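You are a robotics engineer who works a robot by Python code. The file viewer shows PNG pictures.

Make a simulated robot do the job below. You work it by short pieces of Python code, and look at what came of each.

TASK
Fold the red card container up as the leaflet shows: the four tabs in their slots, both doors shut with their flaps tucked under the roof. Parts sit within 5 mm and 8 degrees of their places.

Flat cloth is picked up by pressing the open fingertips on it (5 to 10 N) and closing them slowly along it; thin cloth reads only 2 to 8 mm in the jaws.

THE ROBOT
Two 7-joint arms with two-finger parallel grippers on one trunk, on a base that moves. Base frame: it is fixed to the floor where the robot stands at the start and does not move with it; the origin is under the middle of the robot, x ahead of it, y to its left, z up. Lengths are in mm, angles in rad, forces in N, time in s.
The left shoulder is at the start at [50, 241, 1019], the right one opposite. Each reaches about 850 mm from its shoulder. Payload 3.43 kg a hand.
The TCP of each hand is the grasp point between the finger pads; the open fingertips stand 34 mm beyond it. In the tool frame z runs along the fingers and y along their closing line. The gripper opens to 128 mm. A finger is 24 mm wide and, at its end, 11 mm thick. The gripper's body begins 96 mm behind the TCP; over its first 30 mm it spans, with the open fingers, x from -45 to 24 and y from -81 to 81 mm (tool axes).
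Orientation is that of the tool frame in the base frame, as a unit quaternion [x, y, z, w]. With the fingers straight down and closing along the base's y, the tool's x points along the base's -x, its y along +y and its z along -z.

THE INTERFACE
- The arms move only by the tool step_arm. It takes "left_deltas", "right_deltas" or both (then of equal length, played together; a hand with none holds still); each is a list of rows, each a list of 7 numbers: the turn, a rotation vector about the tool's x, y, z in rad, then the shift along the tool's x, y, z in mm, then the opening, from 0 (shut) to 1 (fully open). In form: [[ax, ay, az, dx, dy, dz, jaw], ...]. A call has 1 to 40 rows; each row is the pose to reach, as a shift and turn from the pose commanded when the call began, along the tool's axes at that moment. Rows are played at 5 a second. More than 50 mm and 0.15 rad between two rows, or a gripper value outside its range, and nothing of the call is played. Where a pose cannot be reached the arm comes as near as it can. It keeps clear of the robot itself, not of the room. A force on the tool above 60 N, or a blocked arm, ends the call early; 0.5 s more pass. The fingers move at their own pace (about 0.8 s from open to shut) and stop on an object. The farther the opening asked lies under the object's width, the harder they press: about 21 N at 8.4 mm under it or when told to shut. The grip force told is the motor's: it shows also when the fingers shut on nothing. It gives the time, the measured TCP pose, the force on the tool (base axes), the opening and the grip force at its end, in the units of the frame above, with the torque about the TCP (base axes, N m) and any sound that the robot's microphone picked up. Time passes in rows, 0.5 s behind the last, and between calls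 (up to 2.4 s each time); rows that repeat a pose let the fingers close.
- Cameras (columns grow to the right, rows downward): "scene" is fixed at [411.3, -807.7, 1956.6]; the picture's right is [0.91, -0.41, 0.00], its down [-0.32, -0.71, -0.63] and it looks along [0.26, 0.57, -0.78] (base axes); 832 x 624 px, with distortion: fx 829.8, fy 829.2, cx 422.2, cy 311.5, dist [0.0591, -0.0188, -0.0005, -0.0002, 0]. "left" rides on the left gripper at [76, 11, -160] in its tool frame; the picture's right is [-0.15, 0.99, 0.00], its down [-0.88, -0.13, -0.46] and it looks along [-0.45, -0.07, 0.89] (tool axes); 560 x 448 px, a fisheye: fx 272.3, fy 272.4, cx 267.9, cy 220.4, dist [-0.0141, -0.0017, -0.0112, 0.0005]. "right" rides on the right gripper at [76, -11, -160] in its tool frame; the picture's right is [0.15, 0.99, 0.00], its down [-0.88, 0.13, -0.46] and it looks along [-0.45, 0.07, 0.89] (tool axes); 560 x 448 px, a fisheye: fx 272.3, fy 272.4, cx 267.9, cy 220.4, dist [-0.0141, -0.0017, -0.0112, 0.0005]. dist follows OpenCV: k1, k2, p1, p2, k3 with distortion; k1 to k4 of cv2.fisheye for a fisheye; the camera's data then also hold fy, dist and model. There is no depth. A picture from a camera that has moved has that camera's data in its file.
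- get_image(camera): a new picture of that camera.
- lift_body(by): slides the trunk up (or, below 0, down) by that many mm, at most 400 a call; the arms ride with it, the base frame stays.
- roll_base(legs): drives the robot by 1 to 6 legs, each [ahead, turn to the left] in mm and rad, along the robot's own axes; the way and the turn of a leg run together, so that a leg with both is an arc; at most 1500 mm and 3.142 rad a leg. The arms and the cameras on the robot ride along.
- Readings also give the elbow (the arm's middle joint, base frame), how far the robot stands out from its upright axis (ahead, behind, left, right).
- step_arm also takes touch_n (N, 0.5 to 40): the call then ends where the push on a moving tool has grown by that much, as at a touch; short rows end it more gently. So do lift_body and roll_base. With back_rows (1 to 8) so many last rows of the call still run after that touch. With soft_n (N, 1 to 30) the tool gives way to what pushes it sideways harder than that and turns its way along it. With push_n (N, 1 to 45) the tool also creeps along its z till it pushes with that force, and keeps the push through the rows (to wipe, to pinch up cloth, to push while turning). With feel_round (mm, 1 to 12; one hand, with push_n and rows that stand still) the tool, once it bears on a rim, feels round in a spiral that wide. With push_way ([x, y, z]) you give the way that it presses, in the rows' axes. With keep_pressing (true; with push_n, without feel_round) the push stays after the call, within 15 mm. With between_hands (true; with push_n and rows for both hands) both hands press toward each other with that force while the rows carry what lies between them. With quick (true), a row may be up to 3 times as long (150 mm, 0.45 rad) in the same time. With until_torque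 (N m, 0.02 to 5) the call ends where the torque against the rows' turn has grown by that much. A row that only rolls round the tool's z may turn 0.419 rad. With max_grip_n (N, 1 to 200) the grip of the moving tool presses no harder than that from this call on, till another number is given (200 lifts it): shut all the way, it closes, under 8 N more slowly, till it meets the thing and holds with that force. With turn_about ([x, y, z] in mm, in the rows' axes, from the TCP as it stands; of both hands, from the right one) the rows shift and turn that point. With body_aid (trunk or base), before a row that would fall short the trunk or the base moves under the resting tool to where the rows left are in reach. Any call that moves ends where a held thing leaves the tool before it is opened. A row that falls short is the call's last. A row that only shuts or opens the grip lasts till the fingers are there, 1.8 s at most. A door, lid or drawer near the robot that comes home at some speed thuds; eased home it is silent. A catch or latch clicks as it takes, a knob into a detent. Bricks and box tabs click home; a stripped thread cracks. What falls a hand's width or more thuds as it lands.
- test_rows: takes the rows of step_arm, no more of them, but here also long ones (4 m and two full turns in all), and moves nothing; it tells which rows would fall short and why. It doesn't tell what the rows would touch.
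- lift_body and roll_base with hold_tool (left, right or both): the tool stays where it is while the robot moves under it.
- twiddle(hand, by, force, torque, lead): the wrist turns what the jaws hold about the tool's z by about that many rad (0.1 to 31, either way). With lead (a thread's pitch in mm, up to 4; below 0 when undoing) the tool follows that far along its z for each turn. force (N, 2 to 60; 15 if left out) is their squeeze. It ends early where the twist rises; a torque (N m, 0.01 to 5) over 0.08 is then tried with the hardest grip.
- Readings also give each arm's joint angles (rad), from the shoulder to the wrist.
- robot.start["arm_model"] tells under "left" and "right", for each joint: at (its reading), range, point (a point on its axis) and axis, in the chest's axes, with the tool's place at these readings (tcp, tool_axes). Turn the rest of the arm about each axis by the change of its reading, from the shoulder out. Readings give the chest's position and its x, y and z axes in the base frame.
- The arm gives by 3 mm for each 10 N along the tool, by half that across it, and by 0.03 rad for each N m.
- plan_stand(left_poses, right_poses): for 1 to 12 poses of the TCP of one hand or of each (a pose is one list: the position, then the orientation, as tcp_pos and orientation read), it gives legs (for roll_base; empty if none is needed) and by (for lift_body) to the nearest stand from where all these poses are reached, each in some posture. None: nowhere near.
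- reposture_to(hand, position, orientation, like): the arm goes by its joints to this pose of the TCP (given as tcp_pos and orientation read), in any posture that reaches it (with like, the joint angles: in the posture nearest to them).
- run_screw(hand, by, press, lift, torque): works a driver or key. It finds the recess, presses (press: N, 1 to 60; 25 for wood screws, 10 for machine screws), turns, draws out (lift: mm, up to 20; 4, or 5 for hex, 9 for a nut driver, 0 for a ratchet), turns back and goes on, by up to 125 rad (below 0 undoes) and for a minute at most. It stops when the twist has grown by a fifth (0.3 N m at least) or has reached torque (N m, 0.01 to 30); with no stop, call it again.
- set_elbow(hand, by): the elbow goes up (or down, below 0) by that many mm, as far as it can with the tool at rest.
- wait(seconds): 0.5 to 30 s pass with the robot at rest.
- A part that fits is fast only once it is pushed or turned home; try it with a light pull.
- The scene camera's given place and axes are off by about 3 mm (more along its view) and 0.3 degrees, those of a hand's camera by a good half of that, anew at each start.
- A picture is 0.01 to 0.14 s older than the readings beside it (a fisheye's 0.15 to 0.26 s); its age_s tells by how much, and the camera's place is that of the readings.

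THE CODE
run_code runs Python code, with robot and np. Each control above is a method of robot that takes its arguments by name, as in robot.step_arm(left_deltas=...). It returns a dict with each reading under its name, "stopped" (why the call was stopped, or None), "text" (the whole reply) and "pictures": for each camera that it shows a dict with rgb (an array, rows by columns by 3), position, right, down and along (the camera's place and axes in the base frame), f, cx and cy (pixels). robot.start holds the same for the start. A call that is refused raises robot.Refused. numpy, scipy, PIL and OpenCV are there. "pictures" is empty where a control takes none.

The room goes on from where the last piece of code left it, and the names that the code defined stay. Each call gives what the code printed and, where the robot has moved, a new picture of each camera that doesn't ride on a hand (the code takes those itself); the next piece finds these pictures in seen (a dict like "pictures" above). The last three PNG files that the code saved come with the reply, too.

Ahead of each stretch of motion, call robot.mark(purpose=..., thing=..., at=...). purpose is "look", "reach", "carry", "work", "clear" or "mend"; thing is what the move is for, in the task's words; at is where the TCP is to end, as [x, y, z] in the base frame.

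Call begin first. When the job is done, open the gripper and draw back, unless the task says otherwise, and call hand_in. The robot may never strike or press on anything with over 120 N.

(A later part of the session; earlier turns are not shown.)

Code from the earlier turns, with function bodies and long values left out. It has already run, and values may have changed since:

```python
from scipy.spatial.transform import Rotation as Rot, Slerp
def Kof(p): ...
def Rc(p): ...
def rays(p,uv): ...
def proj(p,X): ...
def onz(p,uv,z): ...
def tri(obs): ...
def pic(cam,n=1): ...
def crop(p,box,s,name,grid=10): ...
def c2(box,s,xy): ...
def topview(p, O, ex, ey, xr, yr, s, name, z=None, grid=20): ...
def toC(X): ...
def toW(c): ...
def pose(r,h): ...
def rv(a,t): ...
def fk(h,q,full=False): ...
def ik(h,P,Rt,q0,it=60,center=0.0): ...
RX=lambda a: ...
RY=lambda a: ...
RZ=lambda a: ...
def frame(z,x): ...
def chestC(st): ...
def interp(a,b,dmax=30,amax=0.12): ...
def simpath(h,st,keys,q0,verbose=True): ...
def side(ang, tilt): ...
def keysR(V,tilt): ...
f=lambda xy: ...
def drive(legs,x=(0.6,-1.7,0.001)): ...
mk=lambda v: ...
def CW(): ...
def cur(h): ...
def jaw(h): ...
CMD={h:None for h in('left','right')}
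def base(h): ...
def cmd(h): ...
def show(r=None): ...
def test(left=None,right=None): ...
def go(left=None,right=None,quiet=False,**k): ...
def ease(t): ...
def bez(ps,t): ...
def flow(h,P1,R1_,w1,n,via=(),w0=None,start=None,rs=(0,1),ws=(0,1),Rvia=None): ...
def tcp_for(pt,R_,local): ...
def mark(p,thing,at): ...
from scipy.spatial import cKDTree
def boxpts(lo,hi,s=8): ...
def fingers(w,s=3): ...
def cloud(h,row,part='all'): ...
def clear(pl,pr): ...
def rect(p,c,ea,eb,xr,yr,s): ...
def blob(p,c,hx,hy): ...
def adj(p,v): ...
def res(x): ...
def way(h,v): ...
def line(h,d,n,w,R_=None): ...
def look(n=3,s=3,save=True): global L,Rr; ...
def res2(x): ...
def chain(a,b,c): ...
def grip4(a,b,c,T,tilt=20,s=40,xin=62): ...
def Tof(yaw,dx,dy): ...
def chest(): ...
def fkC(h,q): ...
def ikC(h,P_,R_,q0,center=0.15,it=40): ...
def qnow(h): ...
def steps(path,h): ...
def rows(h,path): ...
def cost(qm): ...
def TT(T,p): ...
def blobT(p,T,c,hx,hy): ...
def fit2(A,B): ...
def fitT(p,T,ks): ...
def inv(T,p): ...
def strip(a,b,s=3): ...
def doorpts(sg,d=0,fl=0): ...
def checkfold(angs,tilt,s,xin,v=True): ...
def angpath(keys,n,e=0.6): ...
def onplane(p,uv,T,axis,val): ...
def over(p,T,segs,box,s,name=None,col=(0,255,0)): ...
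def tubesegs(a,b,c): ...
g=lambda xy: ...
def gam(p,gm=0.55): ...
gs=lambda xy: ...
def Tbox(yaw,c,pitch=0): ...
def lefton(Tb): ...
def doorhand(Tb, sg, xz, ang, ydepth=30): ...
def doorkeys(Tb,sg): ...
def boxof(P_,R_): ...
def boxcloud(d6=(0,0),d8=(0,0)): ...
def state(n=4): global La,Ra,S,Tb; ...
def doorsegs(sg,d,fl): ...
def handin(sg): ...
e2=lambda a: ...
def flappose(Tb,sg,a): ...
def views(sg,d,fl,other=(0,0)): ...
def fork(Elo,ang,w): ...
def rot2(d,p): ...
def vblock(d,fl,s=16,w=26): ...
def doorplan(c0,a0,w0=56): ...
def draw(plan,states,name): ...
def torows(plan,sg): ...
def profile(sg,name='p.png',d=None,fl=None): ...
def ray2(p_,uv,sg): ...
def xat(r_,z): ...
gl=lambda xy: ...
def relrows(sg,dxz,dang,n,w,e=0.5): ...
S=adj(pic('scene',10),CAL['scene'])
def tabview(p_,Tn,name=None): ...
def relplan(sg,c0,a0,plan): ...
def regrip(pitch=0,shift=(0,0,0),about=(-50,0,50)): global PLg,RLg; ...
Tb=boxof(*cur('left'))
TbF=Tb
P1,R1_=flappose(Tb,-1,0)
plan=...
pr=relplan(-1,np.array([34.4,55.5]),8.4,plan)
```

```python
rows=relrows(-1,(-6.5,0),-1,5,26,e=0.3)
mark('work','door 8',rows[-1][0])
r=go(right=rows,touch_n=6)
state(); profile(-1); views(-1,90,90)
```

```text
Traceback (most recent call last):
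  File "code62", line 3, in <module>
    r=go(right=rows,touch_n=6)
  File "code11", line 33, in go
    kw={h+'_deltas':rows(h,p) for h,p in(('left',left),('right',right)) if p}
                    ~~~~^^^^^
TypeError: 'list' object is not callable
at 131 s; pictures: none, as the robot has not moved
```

```python
import inspect
def rows(h,path):
    p0,R0_=base(h);out=[]
    for P_,R_,w in path:
        out.append([float(v) for v in np.r_[Rot.from_matrix(R0_.T@CW()@R_).as_rotvec(),R0_.T@(toW(P_)-p0),np.clip(w/128,0,1)]])
    return out
pr=relrows(-1,(-6.5,0),-1,5,26,e=0.3)
print(cmd('right')[0],pr[-1][0])
mark('work','door 8',pr[-1][0])
r=go(right=pr,touch_n=6)
state(); profile(-1); views(-1,90,90)
```

```text
[109.914  57.46  171.804] [106.379  52.418 169.722]
t 132.2 stopped: None
 left  [ 36.   17.5 133.2] z [-0.109 -0.165 -0.98 ] x [-0.564 -0.802  0.197] F [-3.6 -3.   0.1] T [ 0.11 -0.05 -0.1 ] w 71.1 g 15.8
       q [ 1.77 -0.22 -1.6   0.99 -1.24  1.77 -2.47] elb [-218.  -49.  346.]
 right [107.8  54.9 171.2] z [-0.817  0.576  0.003] x [0.527 0.746 0.408] F [3.6 3.2 1.1] T [ 0.08 -0.07 -0.09] w 26.3 g 1.0
       q [ 1.04  1.4  -1.4   2.1   0.45  0.39 -1.17] elb [ 462. -323.  253.]
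  > right joints allow a turn about the tool's z of: [4.538, -3.316]
at 132 s; pictures: scene, p.png, a.png, L.png
```

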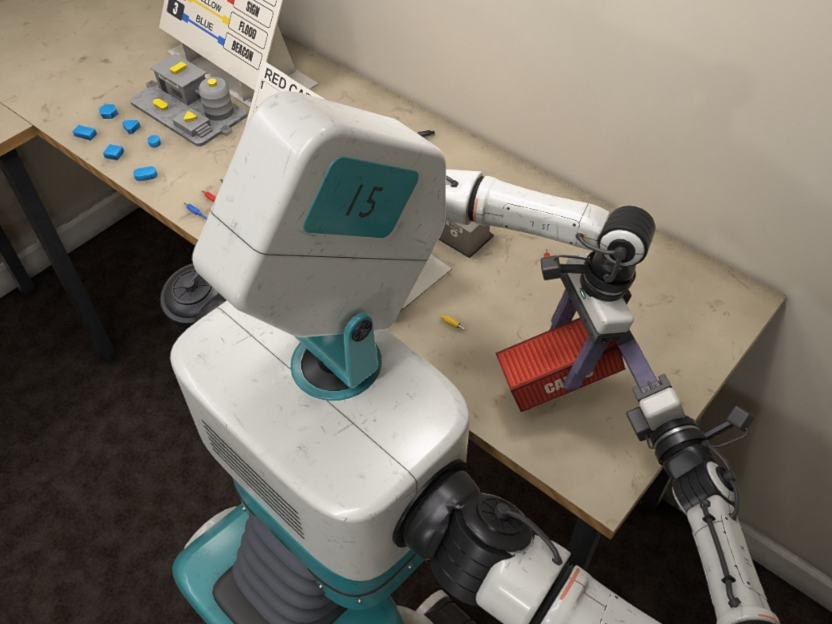

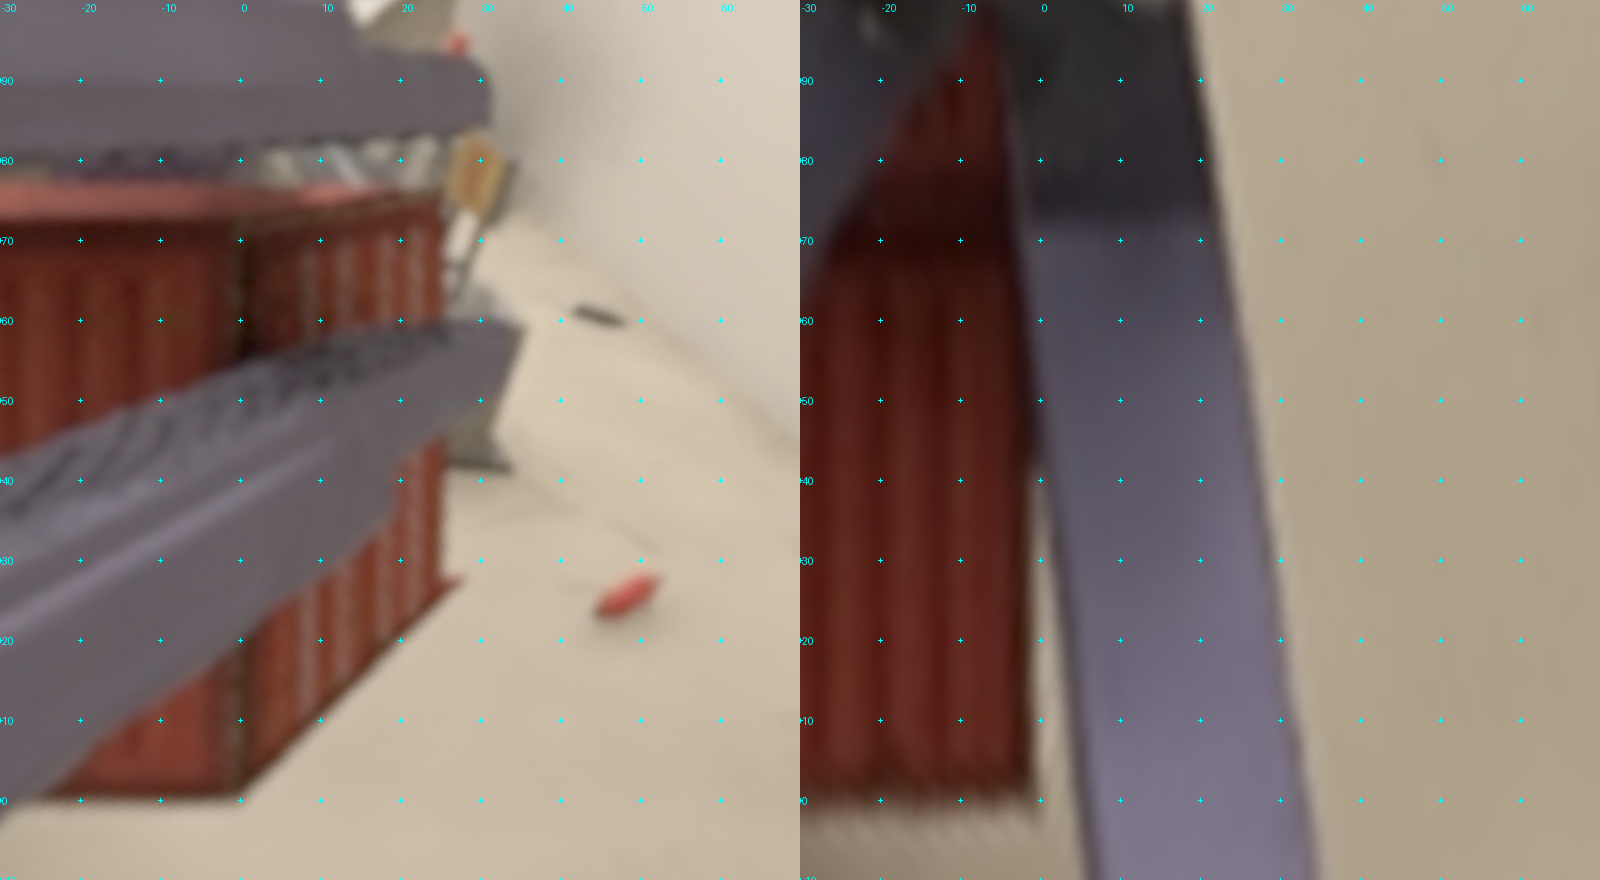

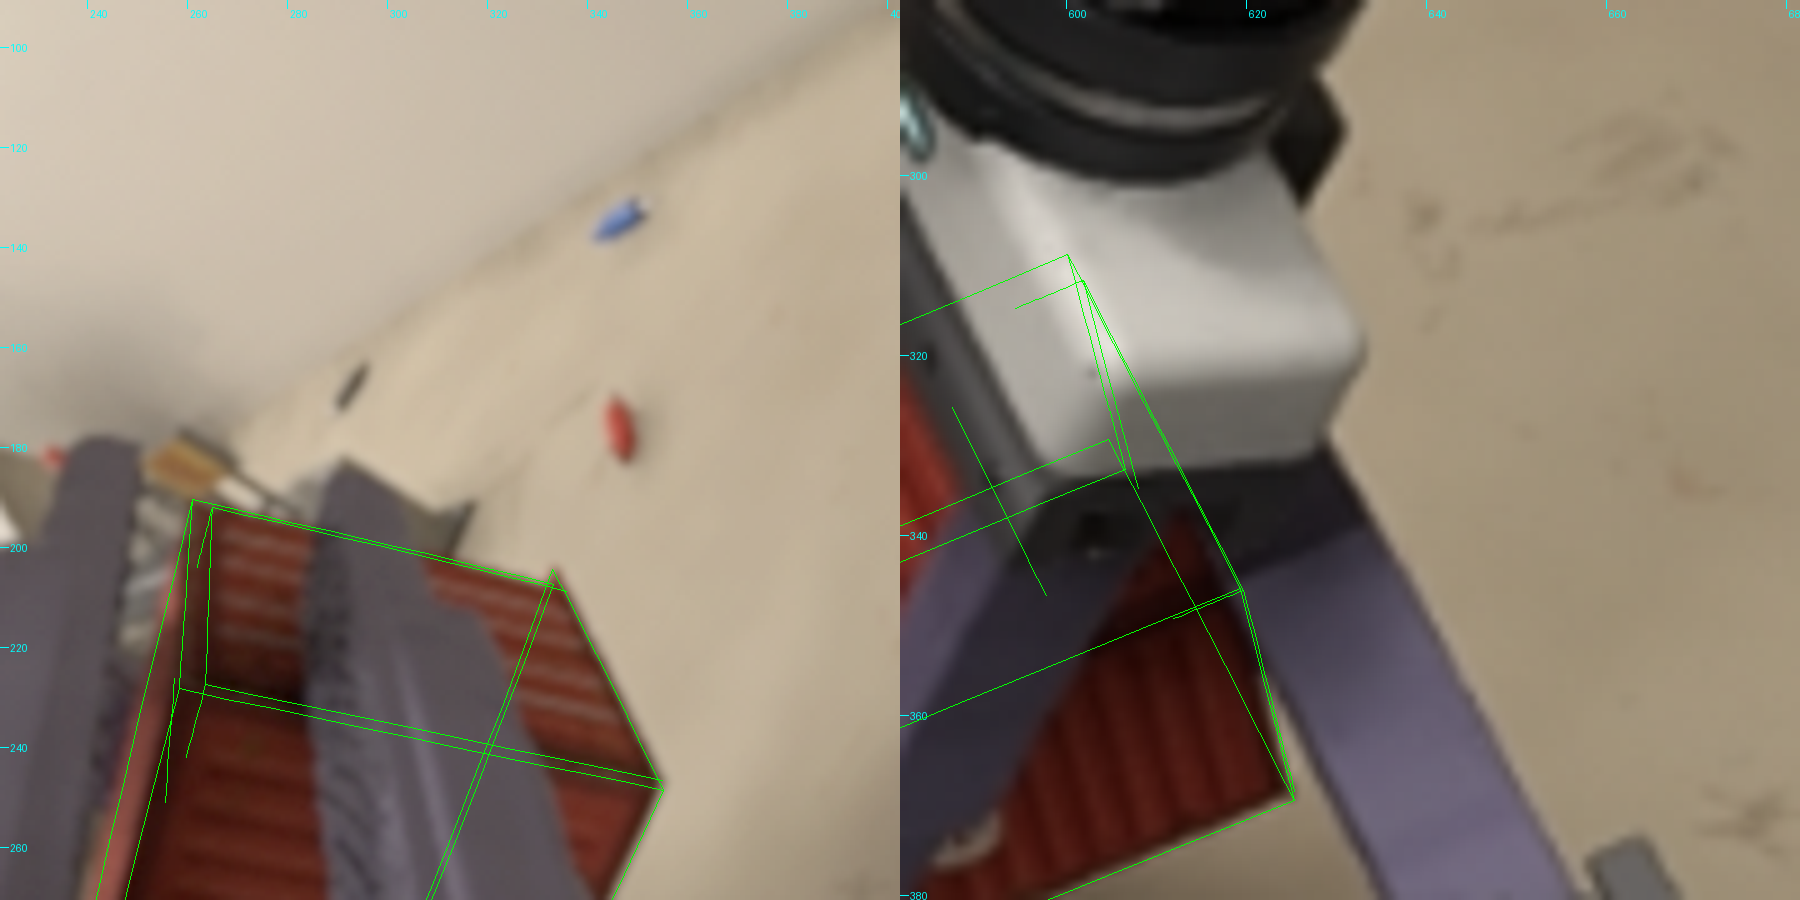

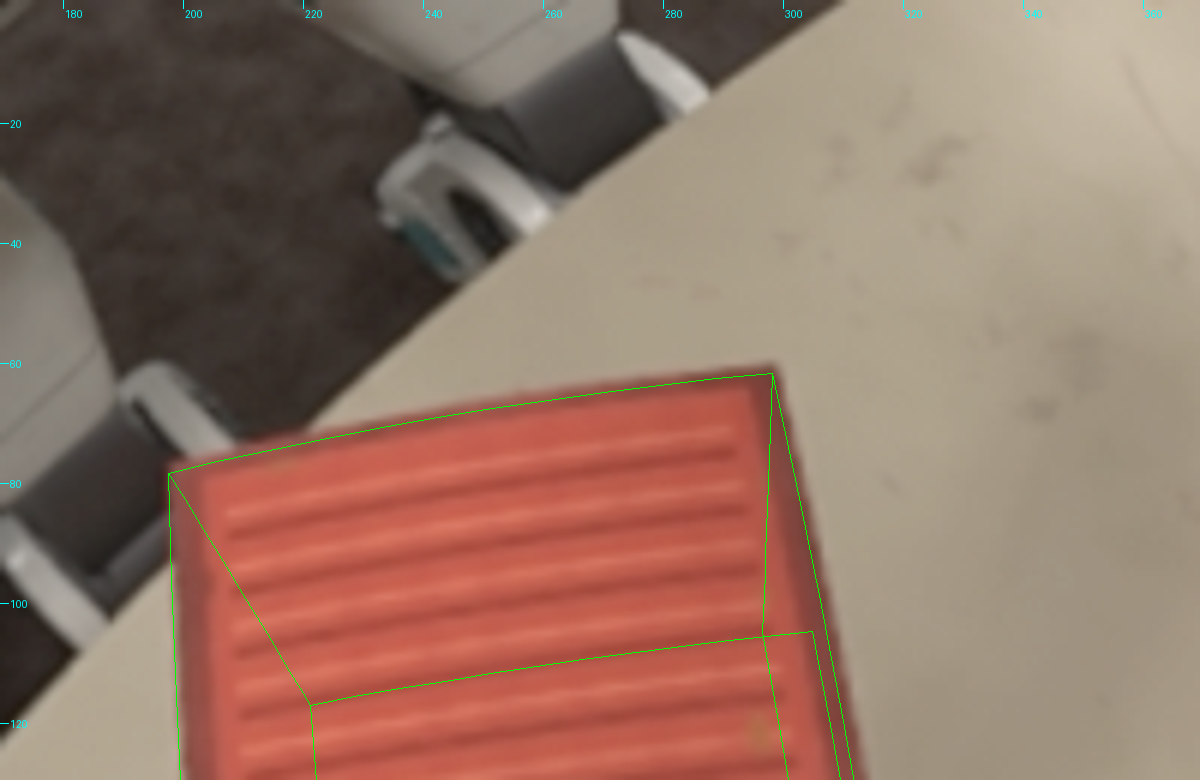

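```python
p0,R0_=cmd('right');outw=-TbF[0][:,0];print(outw)
zz=np.array([-0.88,0.30,-0.37]);zz/=np.linalg.norm(zz)
ax=np.cross(R0_[:,2],zz);Rend=Rot.from_rotvec(ax/np.linalg.norm(ax)*np.arcsin(np.linalg.norm(ax))).as_matrix()@R0_
Pend=np.array([215,-70,170])
pr=flow('right',Pend,Rend,90,10,via=[p0+outw*45,p0+outw*45-R0_[:,2]*90],rs=(0.35,1),ws=(0.4,1),w0=26)
Tn=boxof(*cur('left'))
for P_,R_,w in pr:
    tips=[TT(inv(Tn),P_+R_@np.array([-12,s*(w/2),34])) for s in(1,-1)]
    print(P_.round(),round(w),np.round(tips))
test(right=pr)
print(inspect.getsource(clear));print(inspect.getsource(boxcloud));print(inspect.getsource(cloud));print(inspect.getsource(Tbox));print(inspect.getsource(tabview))
```

```text
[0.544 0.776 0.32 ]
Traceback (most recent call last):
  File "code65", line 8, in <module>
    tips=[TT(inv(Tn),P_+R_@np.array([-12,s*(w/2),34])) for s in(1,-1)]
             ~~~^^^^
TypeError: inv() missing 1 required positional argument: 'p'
at 132 s; pictures: none, as the robot has not moved
```

```python
for P_,R_,w in pr:
    tips=[TT(inv(*Tn) if False else (Tn[0].T,-Tn[0].T@Tn[1]),P_+R_@np.array([-12,s*(w/2),34])) for s in(1,-1)]
    print(P_.round(),round(w),np.round(tips).tolist())
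test(right=pr)
```

```text
[110.  57. 172.] 26 [[-88.0, -31.0, 54.0], [-86.0, -30.0, 80.0]]
[118.  62. 174.] 26 [[-97.0, -27.0, 54.0], [-95.0, -27.0, 80.0]]
[130.  63. 177.] 26 [[-106.0, -18.0, 54.0], [-104.0, -18.0, 80.0]]
[147.  58. 180.] 26 [[-112.0, -1.0, 55.0], [-109.0, -1.0, 80.0]]
[166.  44. 180.] 37 [[-109.0, 25.0, 48.0], [-106.0, 23.0, 85.0]]
[184.  22. 180.] 51 [[-100.0, 55.0, 41.0], [-95.0, 50.0, 92.0]]
[199.  -5. 177.] 65 [[-86.0, 87.0, 35.0], [-79.0, 77.0, 99.0]]
[208. -32. 175.] 76 [[-68.0, 114.0, 31.0], [-59.0, 100.0, 105.0]]
[213. -55. 172.] 85 [[-52.0, 135.0, 29.0], [-41.0, 117.0, 111.0]]
[215. -70. 170.] 90 [[-41.0, 147.0, 28.0], [-29.0, 126.0, 114.0]]
TEST every row is in reach
at 132 s; pictures: scene
```

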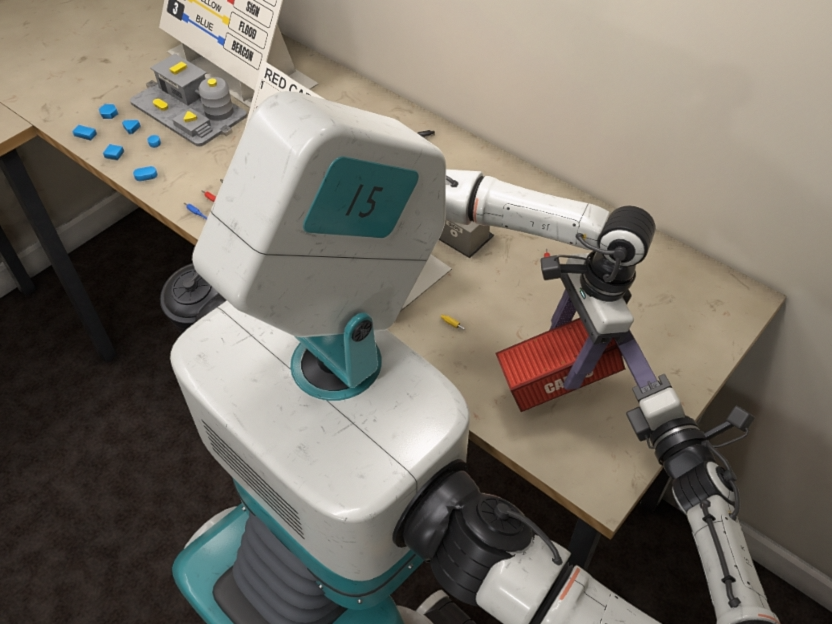

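```python
clear(None,pr);print(steps(pr,'right'))
mark('clear','door 8',Pend)
r=go(right=pr)
state(); profile(-1); views(-1,90,90)
```

```text
clear hh,leafL,leafR,bodyL,bodyR,zL,zR [ 26.2 239.8 344.8 222.1  87.4  97.2  87.4] [0 0 0 0 0 0 0]
(np.float64(30.741524363749853), np.float64(0.10001379276691257))
t 135.3 stopped: None
 left  [ 36.1  18.7 133.3] z [-0.109 -0.165 -0.98 ] x [-0.562 -0.803  0.197] F [-0.6 -0.1 -1.1] T [0.   0.03 0.02] w 71.1 g 15.8
       q [ 1.78 -0.22 -1.6   0.98 -1.23  1.77 -2.47] elb [-218.  -49.  345.]
 right [214.2 -69.9 170.1] z [-0.878  0.304 -0.369] x [0.184 0.927 0.326] F [ 0.2 -0.1 -0.8] T [-0.   -0.01 -0.02] w 90.3 g 0.0
       q [ 1.25  1.81 -1.41  2.06 -0.35  1.02 -0.32] elb [ 458. -436.  305.]
  > right joints allow a turn about the tool's z of: [4.363, -2.793]
at 135 s; pictures: scene, p.png, a.png, L.png
```

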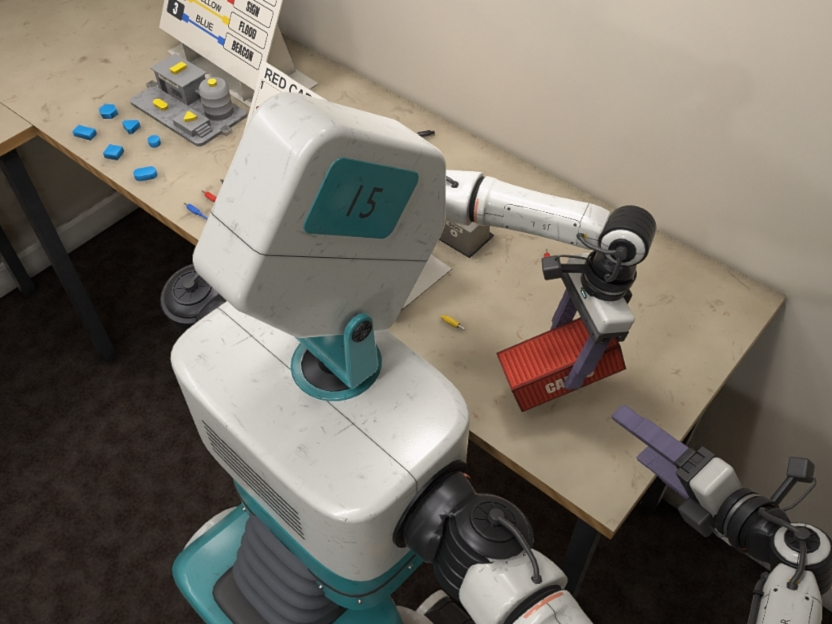

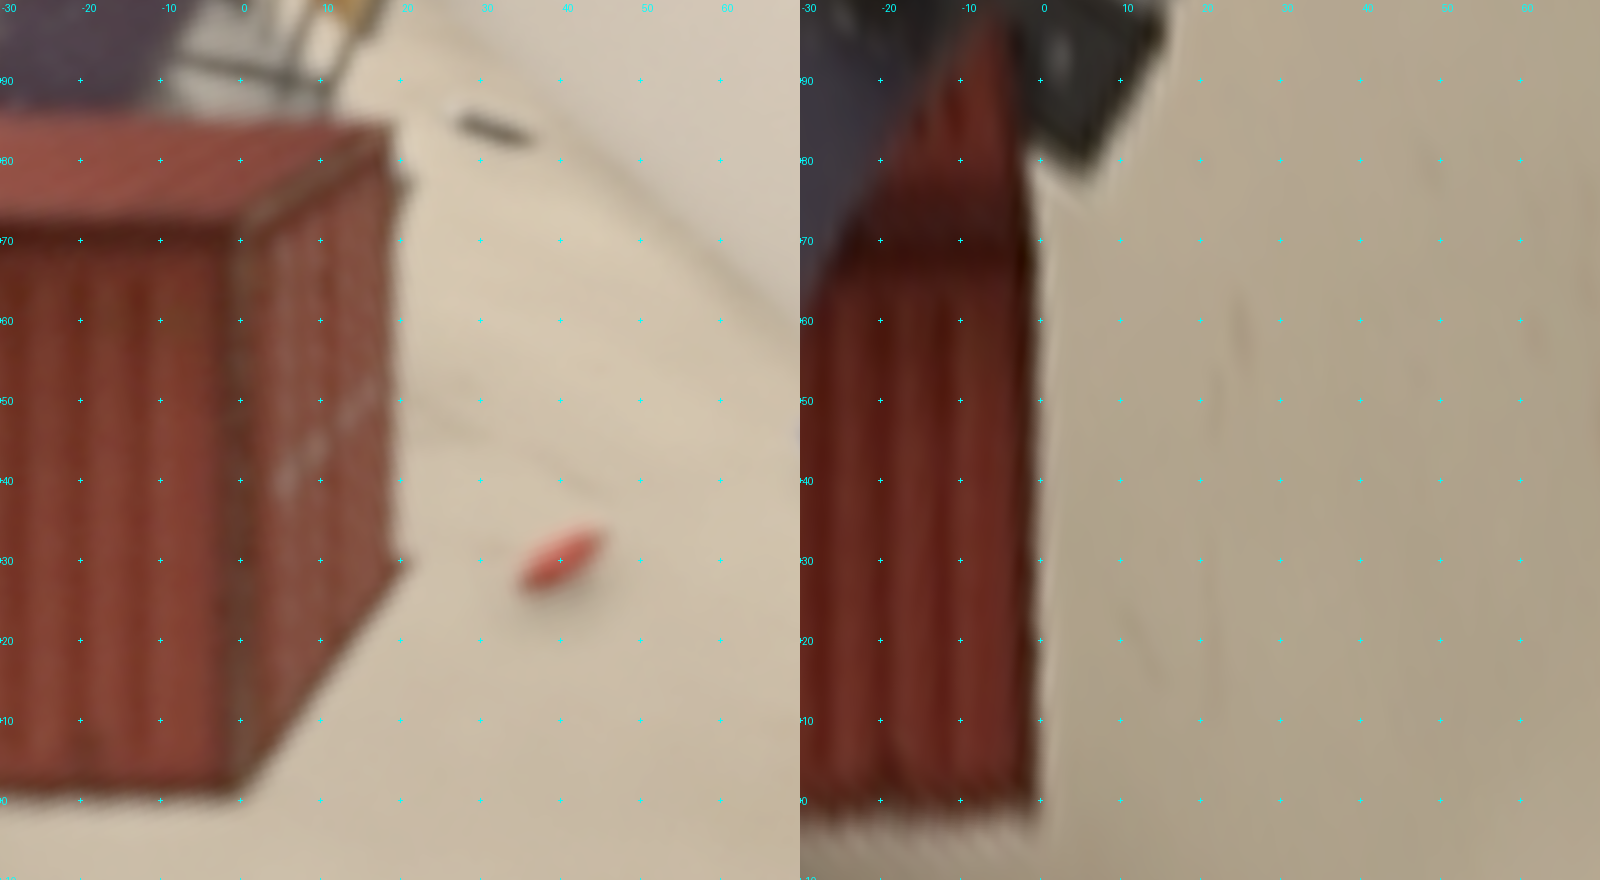

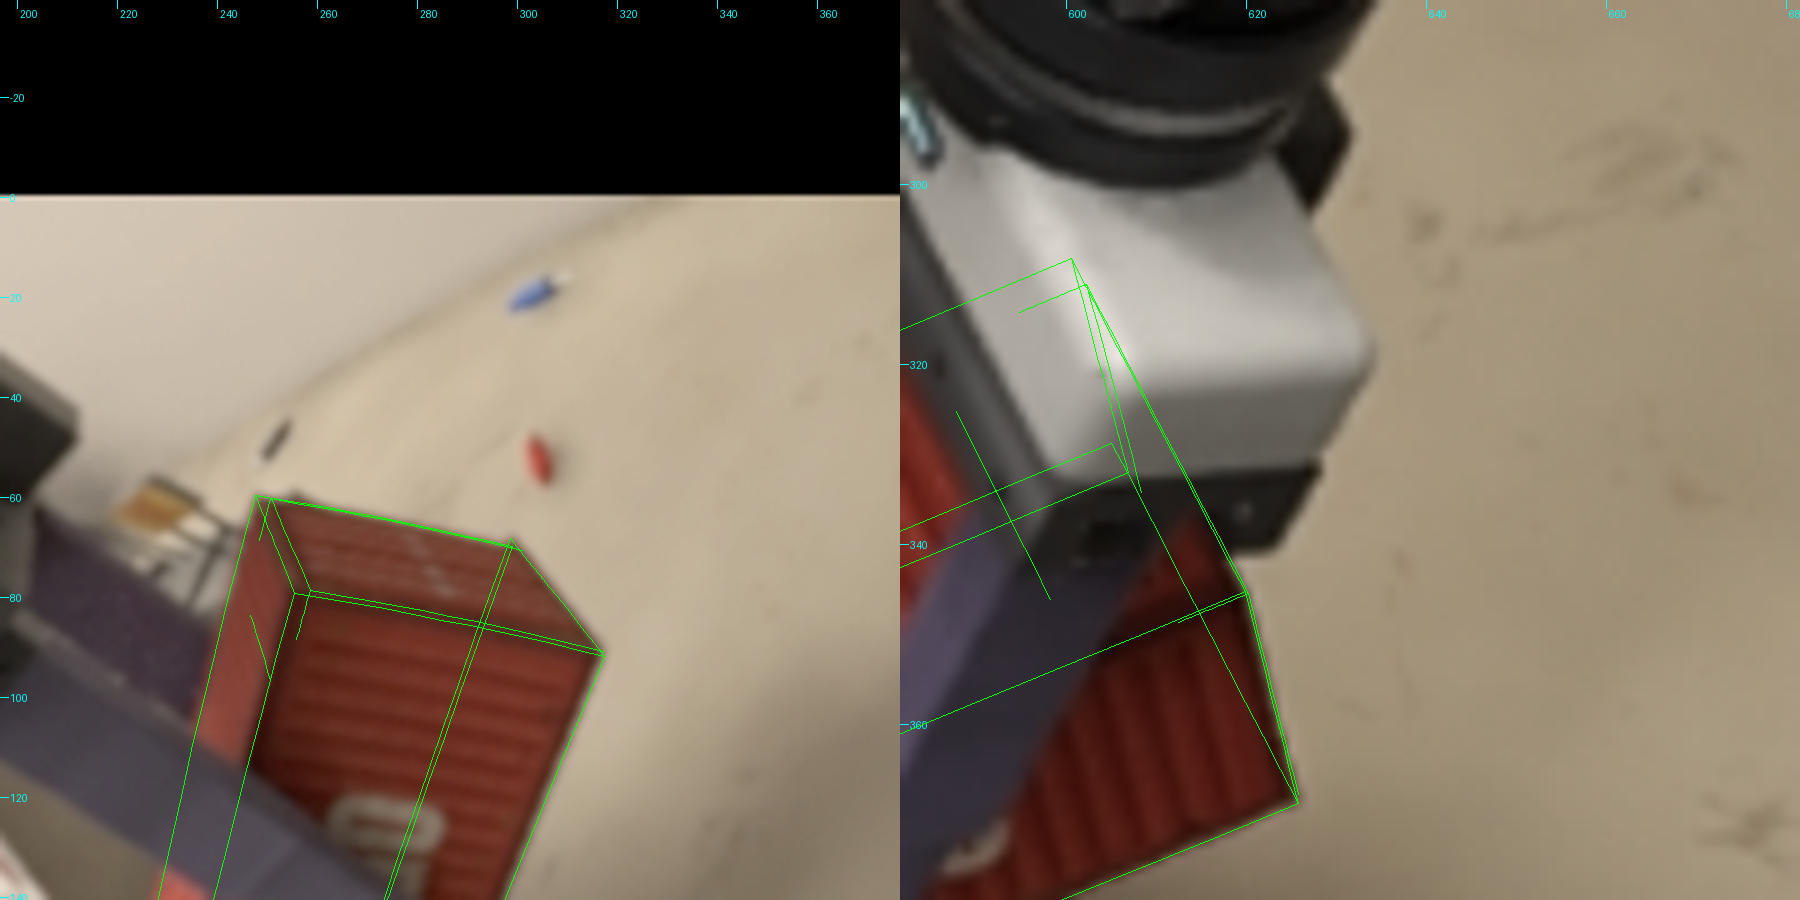

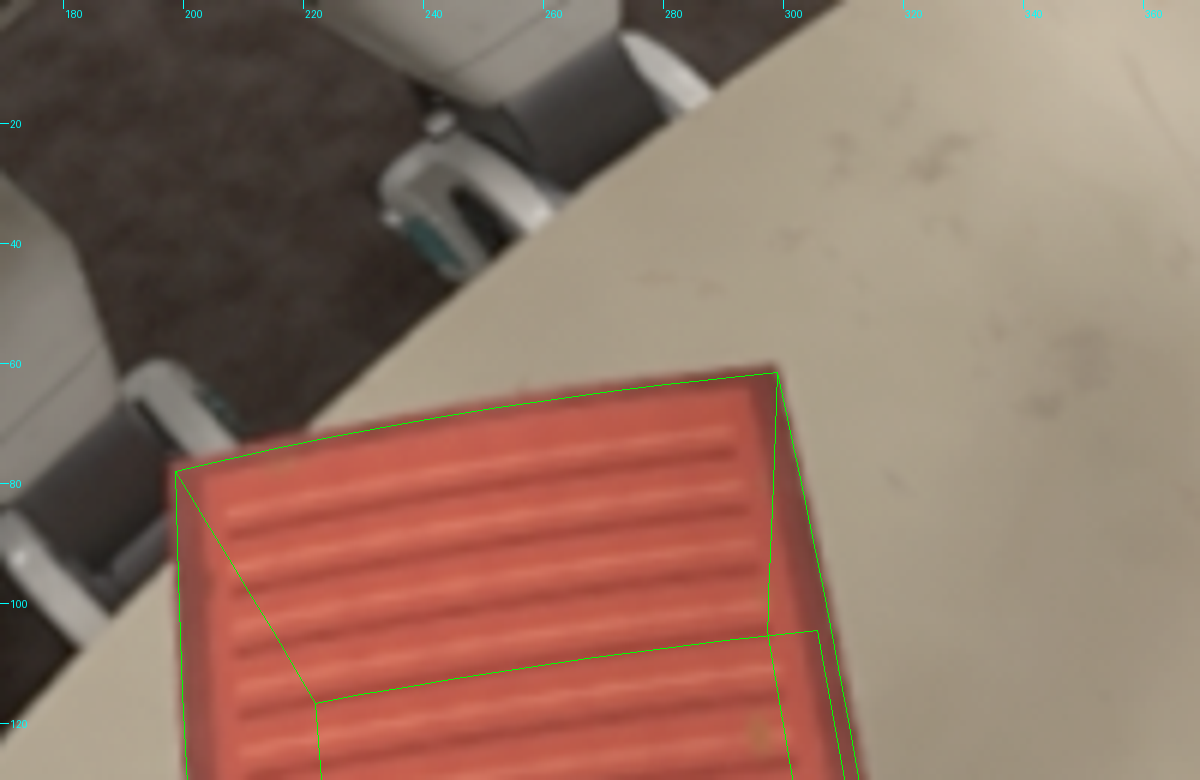

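```python
n=22;pl=[];Ts=[]
for i in range(1,n+1):
    t=0.6*ease(i/n)+0.4*i/n
    c=bez([[35,20,75],[10,-20,70],[0,-35,45],[0,-35,7]],t)
    Ti=Tbox(-125*(1-min(1,t/0.97)),c,18*(1-min(1,t/0.8)));Ts.append(Ti)
    pl.append((*lefton(Ti),0))
print(cmd('left')[0],pl[0][0],pl[-1][0]);print(steps(pl,'left'));o=clear(pl,None)
B=cKDTree(cloud('right',(*cur('right'),jaw('right'))));bc=boxcloud((90,90),(90,90))
print([ (round(B.query(TT(T_,bc))[0].min()),round(TT(T_,bc)[:,2].min())) for T_ in Ts])
test(left=pl)
```

```text
[ 33.26   18.16  133.802] [ 33.195  15.936 132.55 ] [-16.062 -34.37   62.641]
(np.float64(6.691235219267954), np.float64(0.13898710541960405))
clear hh,leafL,leafR,bodyL,bodyR,zL,zR [ 72.  112.2 448.4 130.3 999.   27.2 104.8] [ 0 17  0 21  0 21  0]
[(126, 49), (127, 50), (129, 50), (130, 50), (132, 50), (130, 50), (128, 50), (124, 49), (119, 48), (114, 46), (109, 44), (107, 42), (108, 39), (107, 36), (108, 33), (111, 30), (115, 25), (119, 21), (120, 17), (121, 13), (121, 10), (121, 8)]
TEST every row is in reach
at 135 s; pictures: scene
```

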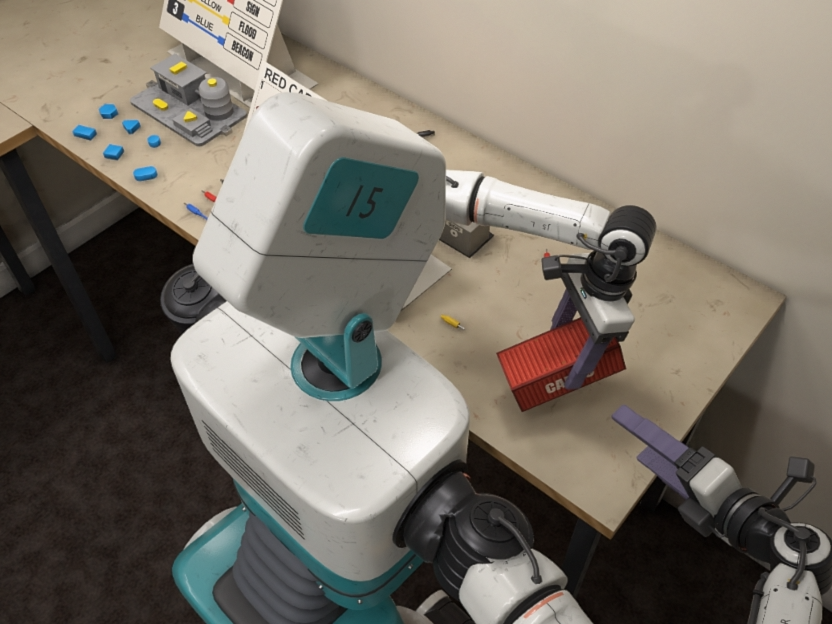

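```python
mark('carry','red card container',lefton(Tbox(0,[0,-35,0]))[0])
r=go(left=pl)
state(); print(Tb[1],Rot.from_matrix(Tb[0]).as_euler('xyz',degrees=True))
profile(1); views(1,90,90)
```

```text
t 140.0 stopped: None
 left  [-14.1 -32.2  63. ] z [ 0.503  0.004 -0.864] x [0.864 0.    0.503] F [ 0.7 -0.4 -0.1] T [-0.01 -0.    0.  ] w 71.1 g 15.6
       q [ 1.8   0.44 -1.88  2.02 -1.5   0.77  0.05] elb [-420.  -51.  348.]
 right [214.1 -70.  170.3] z [-0.878  0.304 -0.369] x [0.184 0.927 0.326] F [ 0.1 -1.4  0.6] T [ 0.01 -0.02  0.02] w 90.3 g 0.1
       q [ 1.25  1.8  -1.41  2.06 -0.35  1.02 -0.32] elb [ 459. -432.  310.]
  > left joints allow a turn about the tool's z of: [2.967, -2.967]
[2.183 2.082 7.374] [-0.039 -0.136 -0.206]
at 140 s; pictures: scene, p.png, a.png, L.png
```

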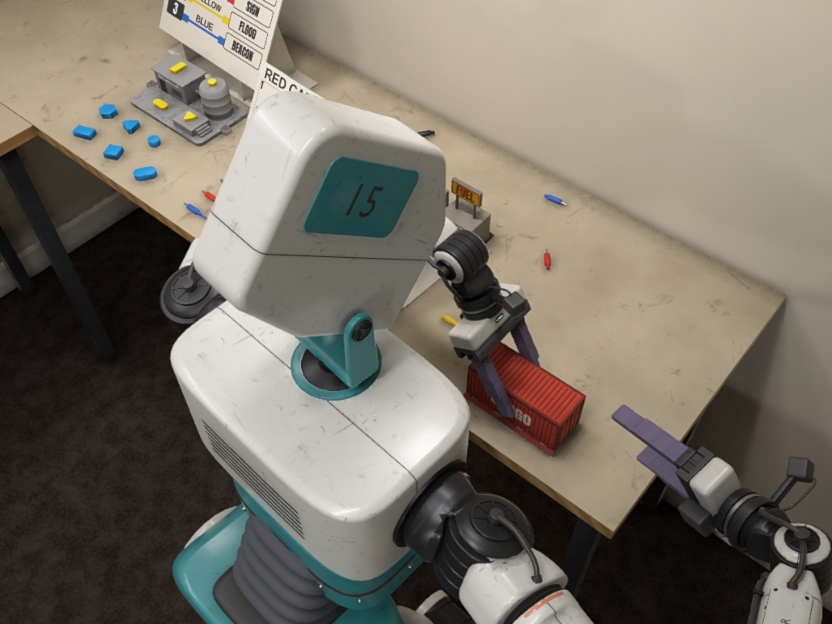

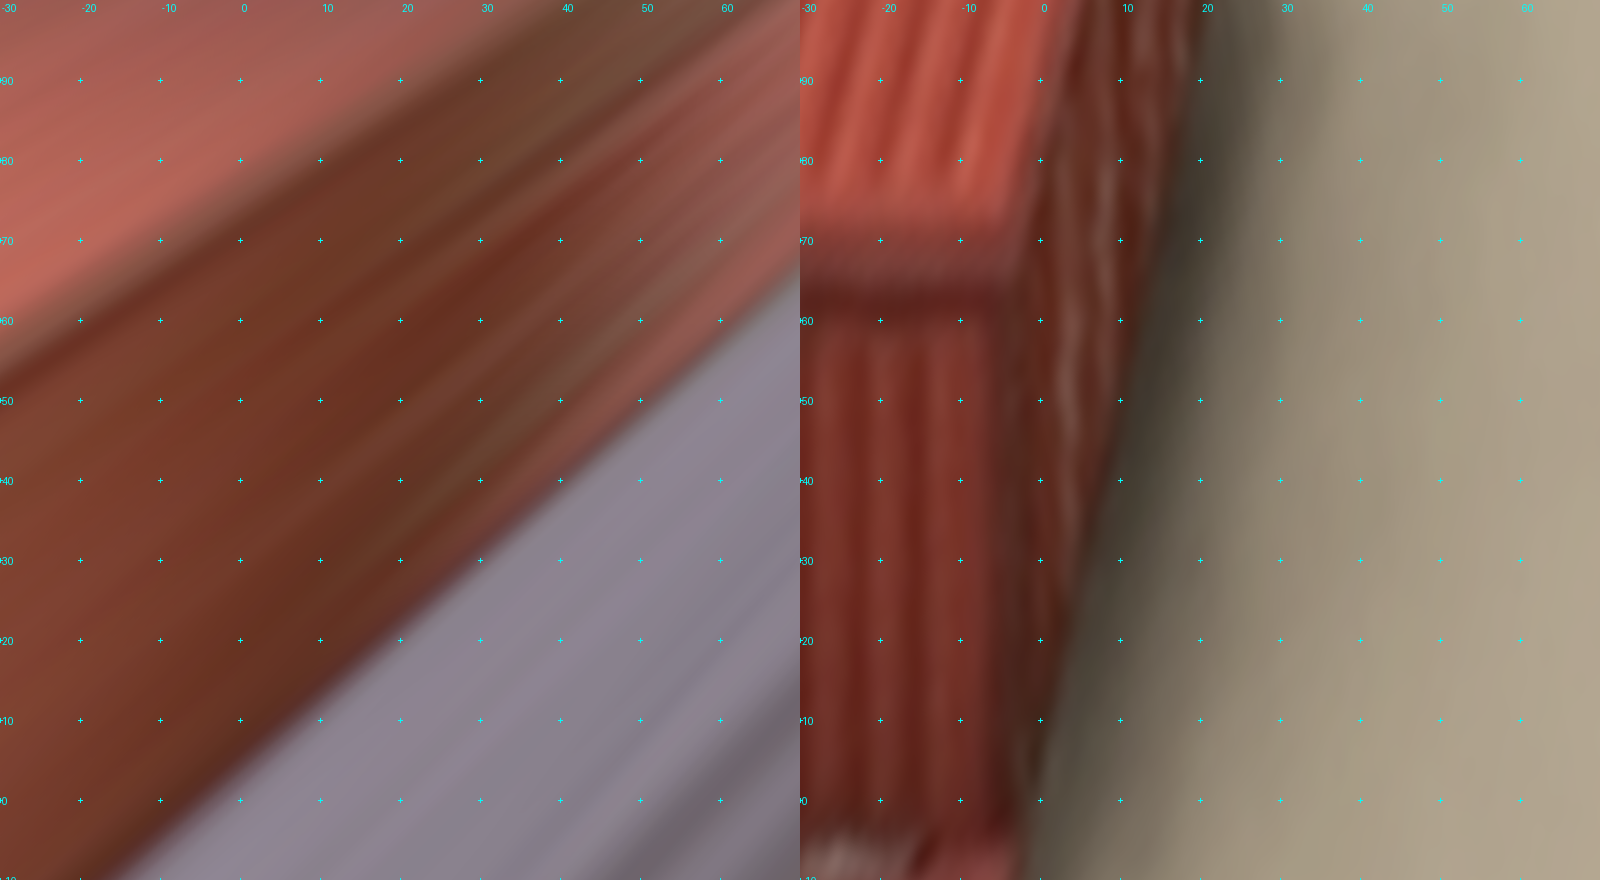

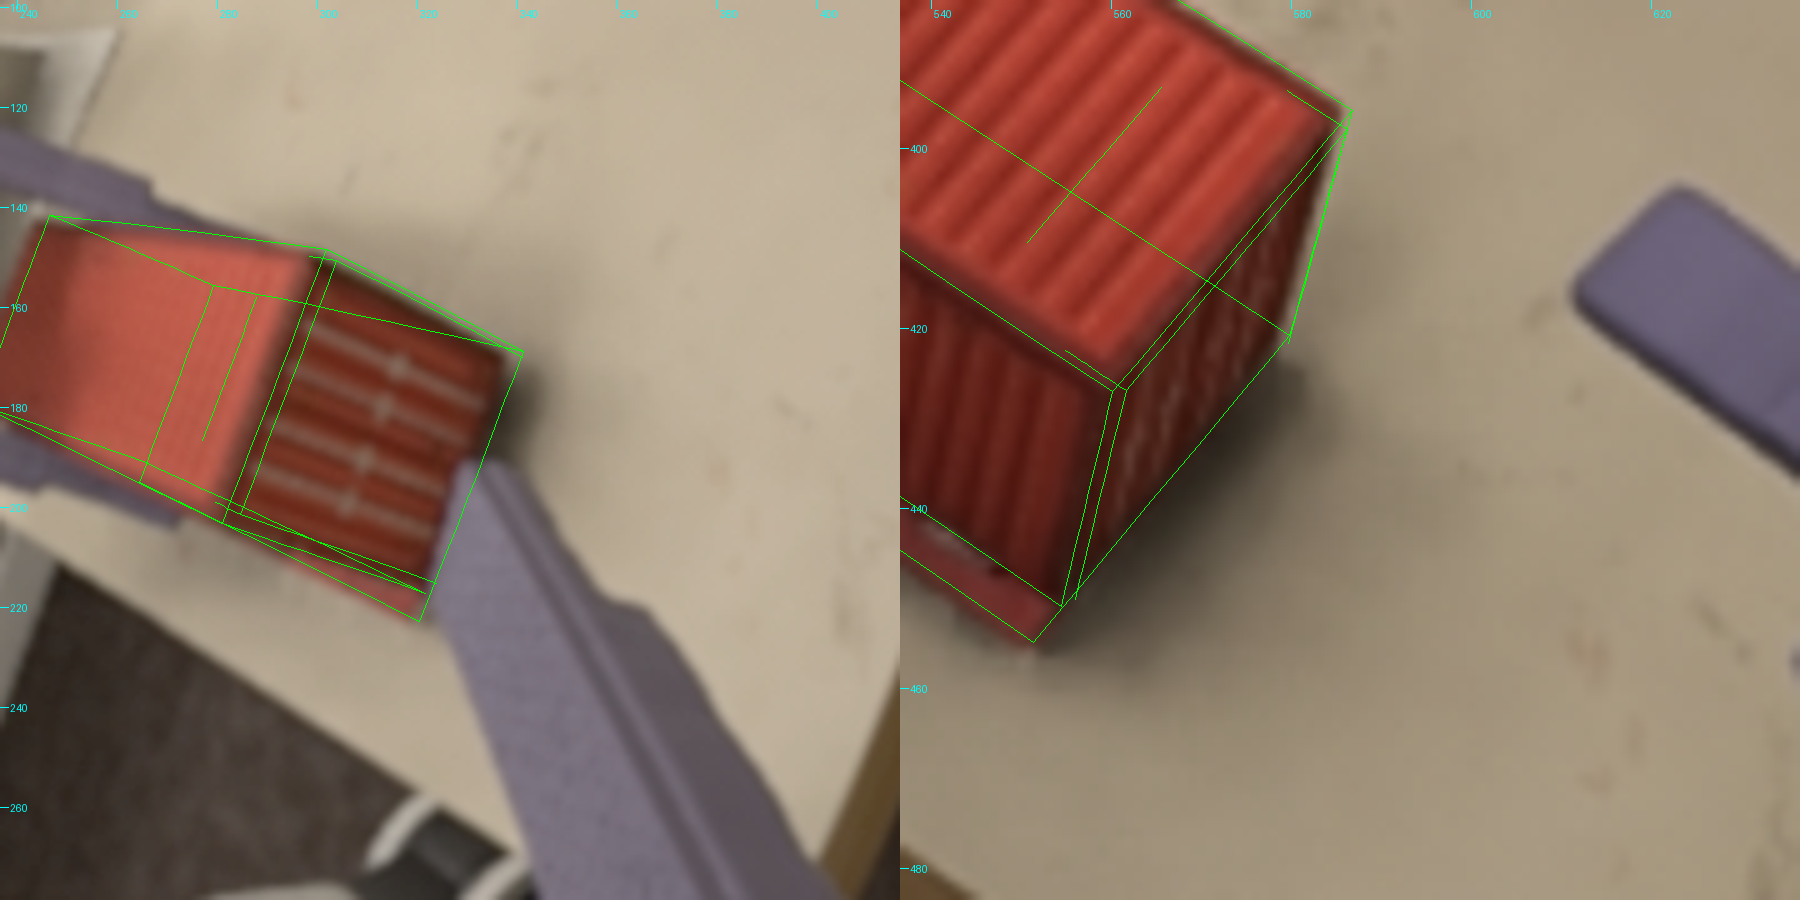

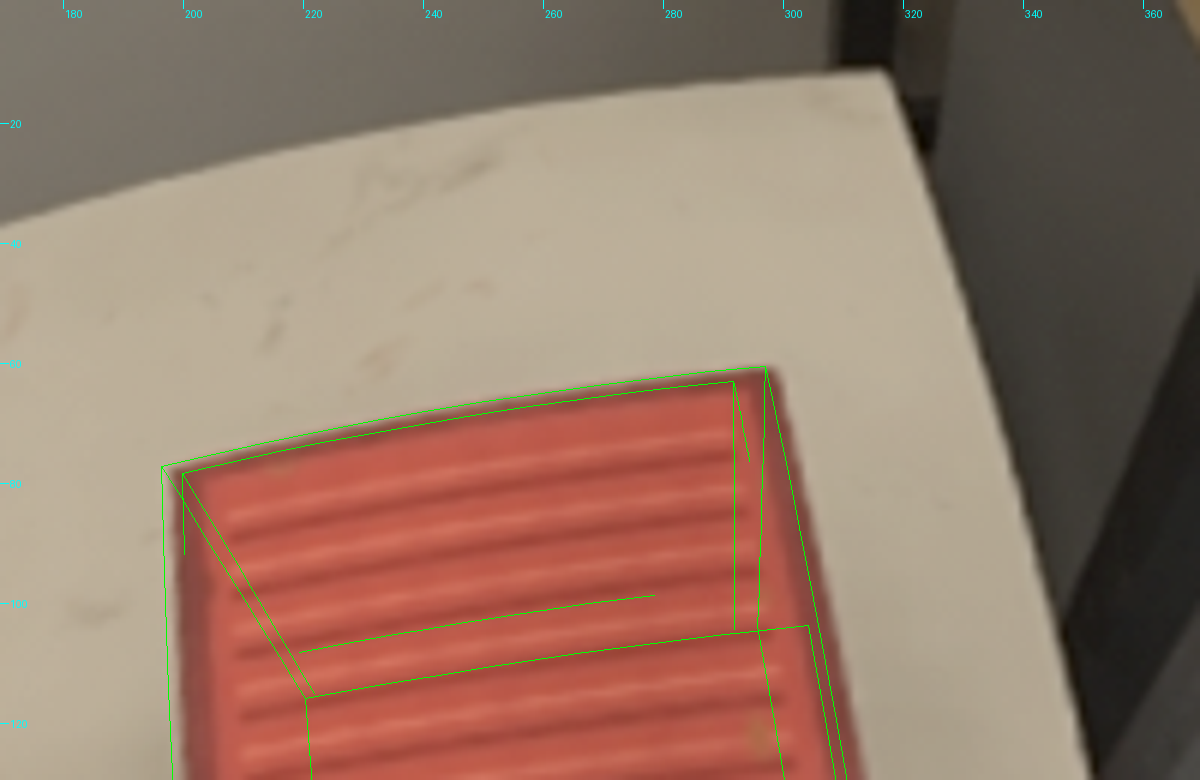

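```python
r=go(left=line('left',[0,0,-11],5,0),touch_n=3)
state(); print(Tb[1],Rot.from_matrix(Tb[0]).as_euler('xyz',degrees=True))
views(1,90,90); tabview(S,Tb,'t.png')
```

```text
t 141.6 stopped: stopped in row 5 (left hand): the force on the tool changed by as much as was asked; the commanded pose now lies on the row's line, as far along as the tool got
 left  [-14.6 -34.1  56.9] z [ 0.506  0.002 -0.862] x [0.862 0.001 0.506] F [ 0.9  0.8 -0.9] T [-0.01 -0.04  0.03] w 71.1 g 16.5
       q [ 1.79  0.44 -1.89  2.02 -1.52  0.76  0.05] elb [-423.  -47.  342.]
 right [214.1 -70.1 170.4] z [-0.878  0.304 -0.369] x [0.184 0.927 0.326] F [-0.6  0.1  0.3] T [ 0.01 -0.   -0.01] w 90.3 g 0.0
       q [ 1.25  1.81 -1.41  2.06 -0.35  1.02 -0.32] elb [ 459. -432.  310.]
  > left joints allow a turn about the tool's z of: [2.967, -2.967]
  > stopped in row 5 (left hand): the force on the tool changed by as much as was asked; the commanded pose now lies on the row's line, as far along as the tool got
[1.932 0.064 1.257] [-0.167 -0.347 -0.241]
at 142 s; pictures: scene, a.png, L.png, t.png
```

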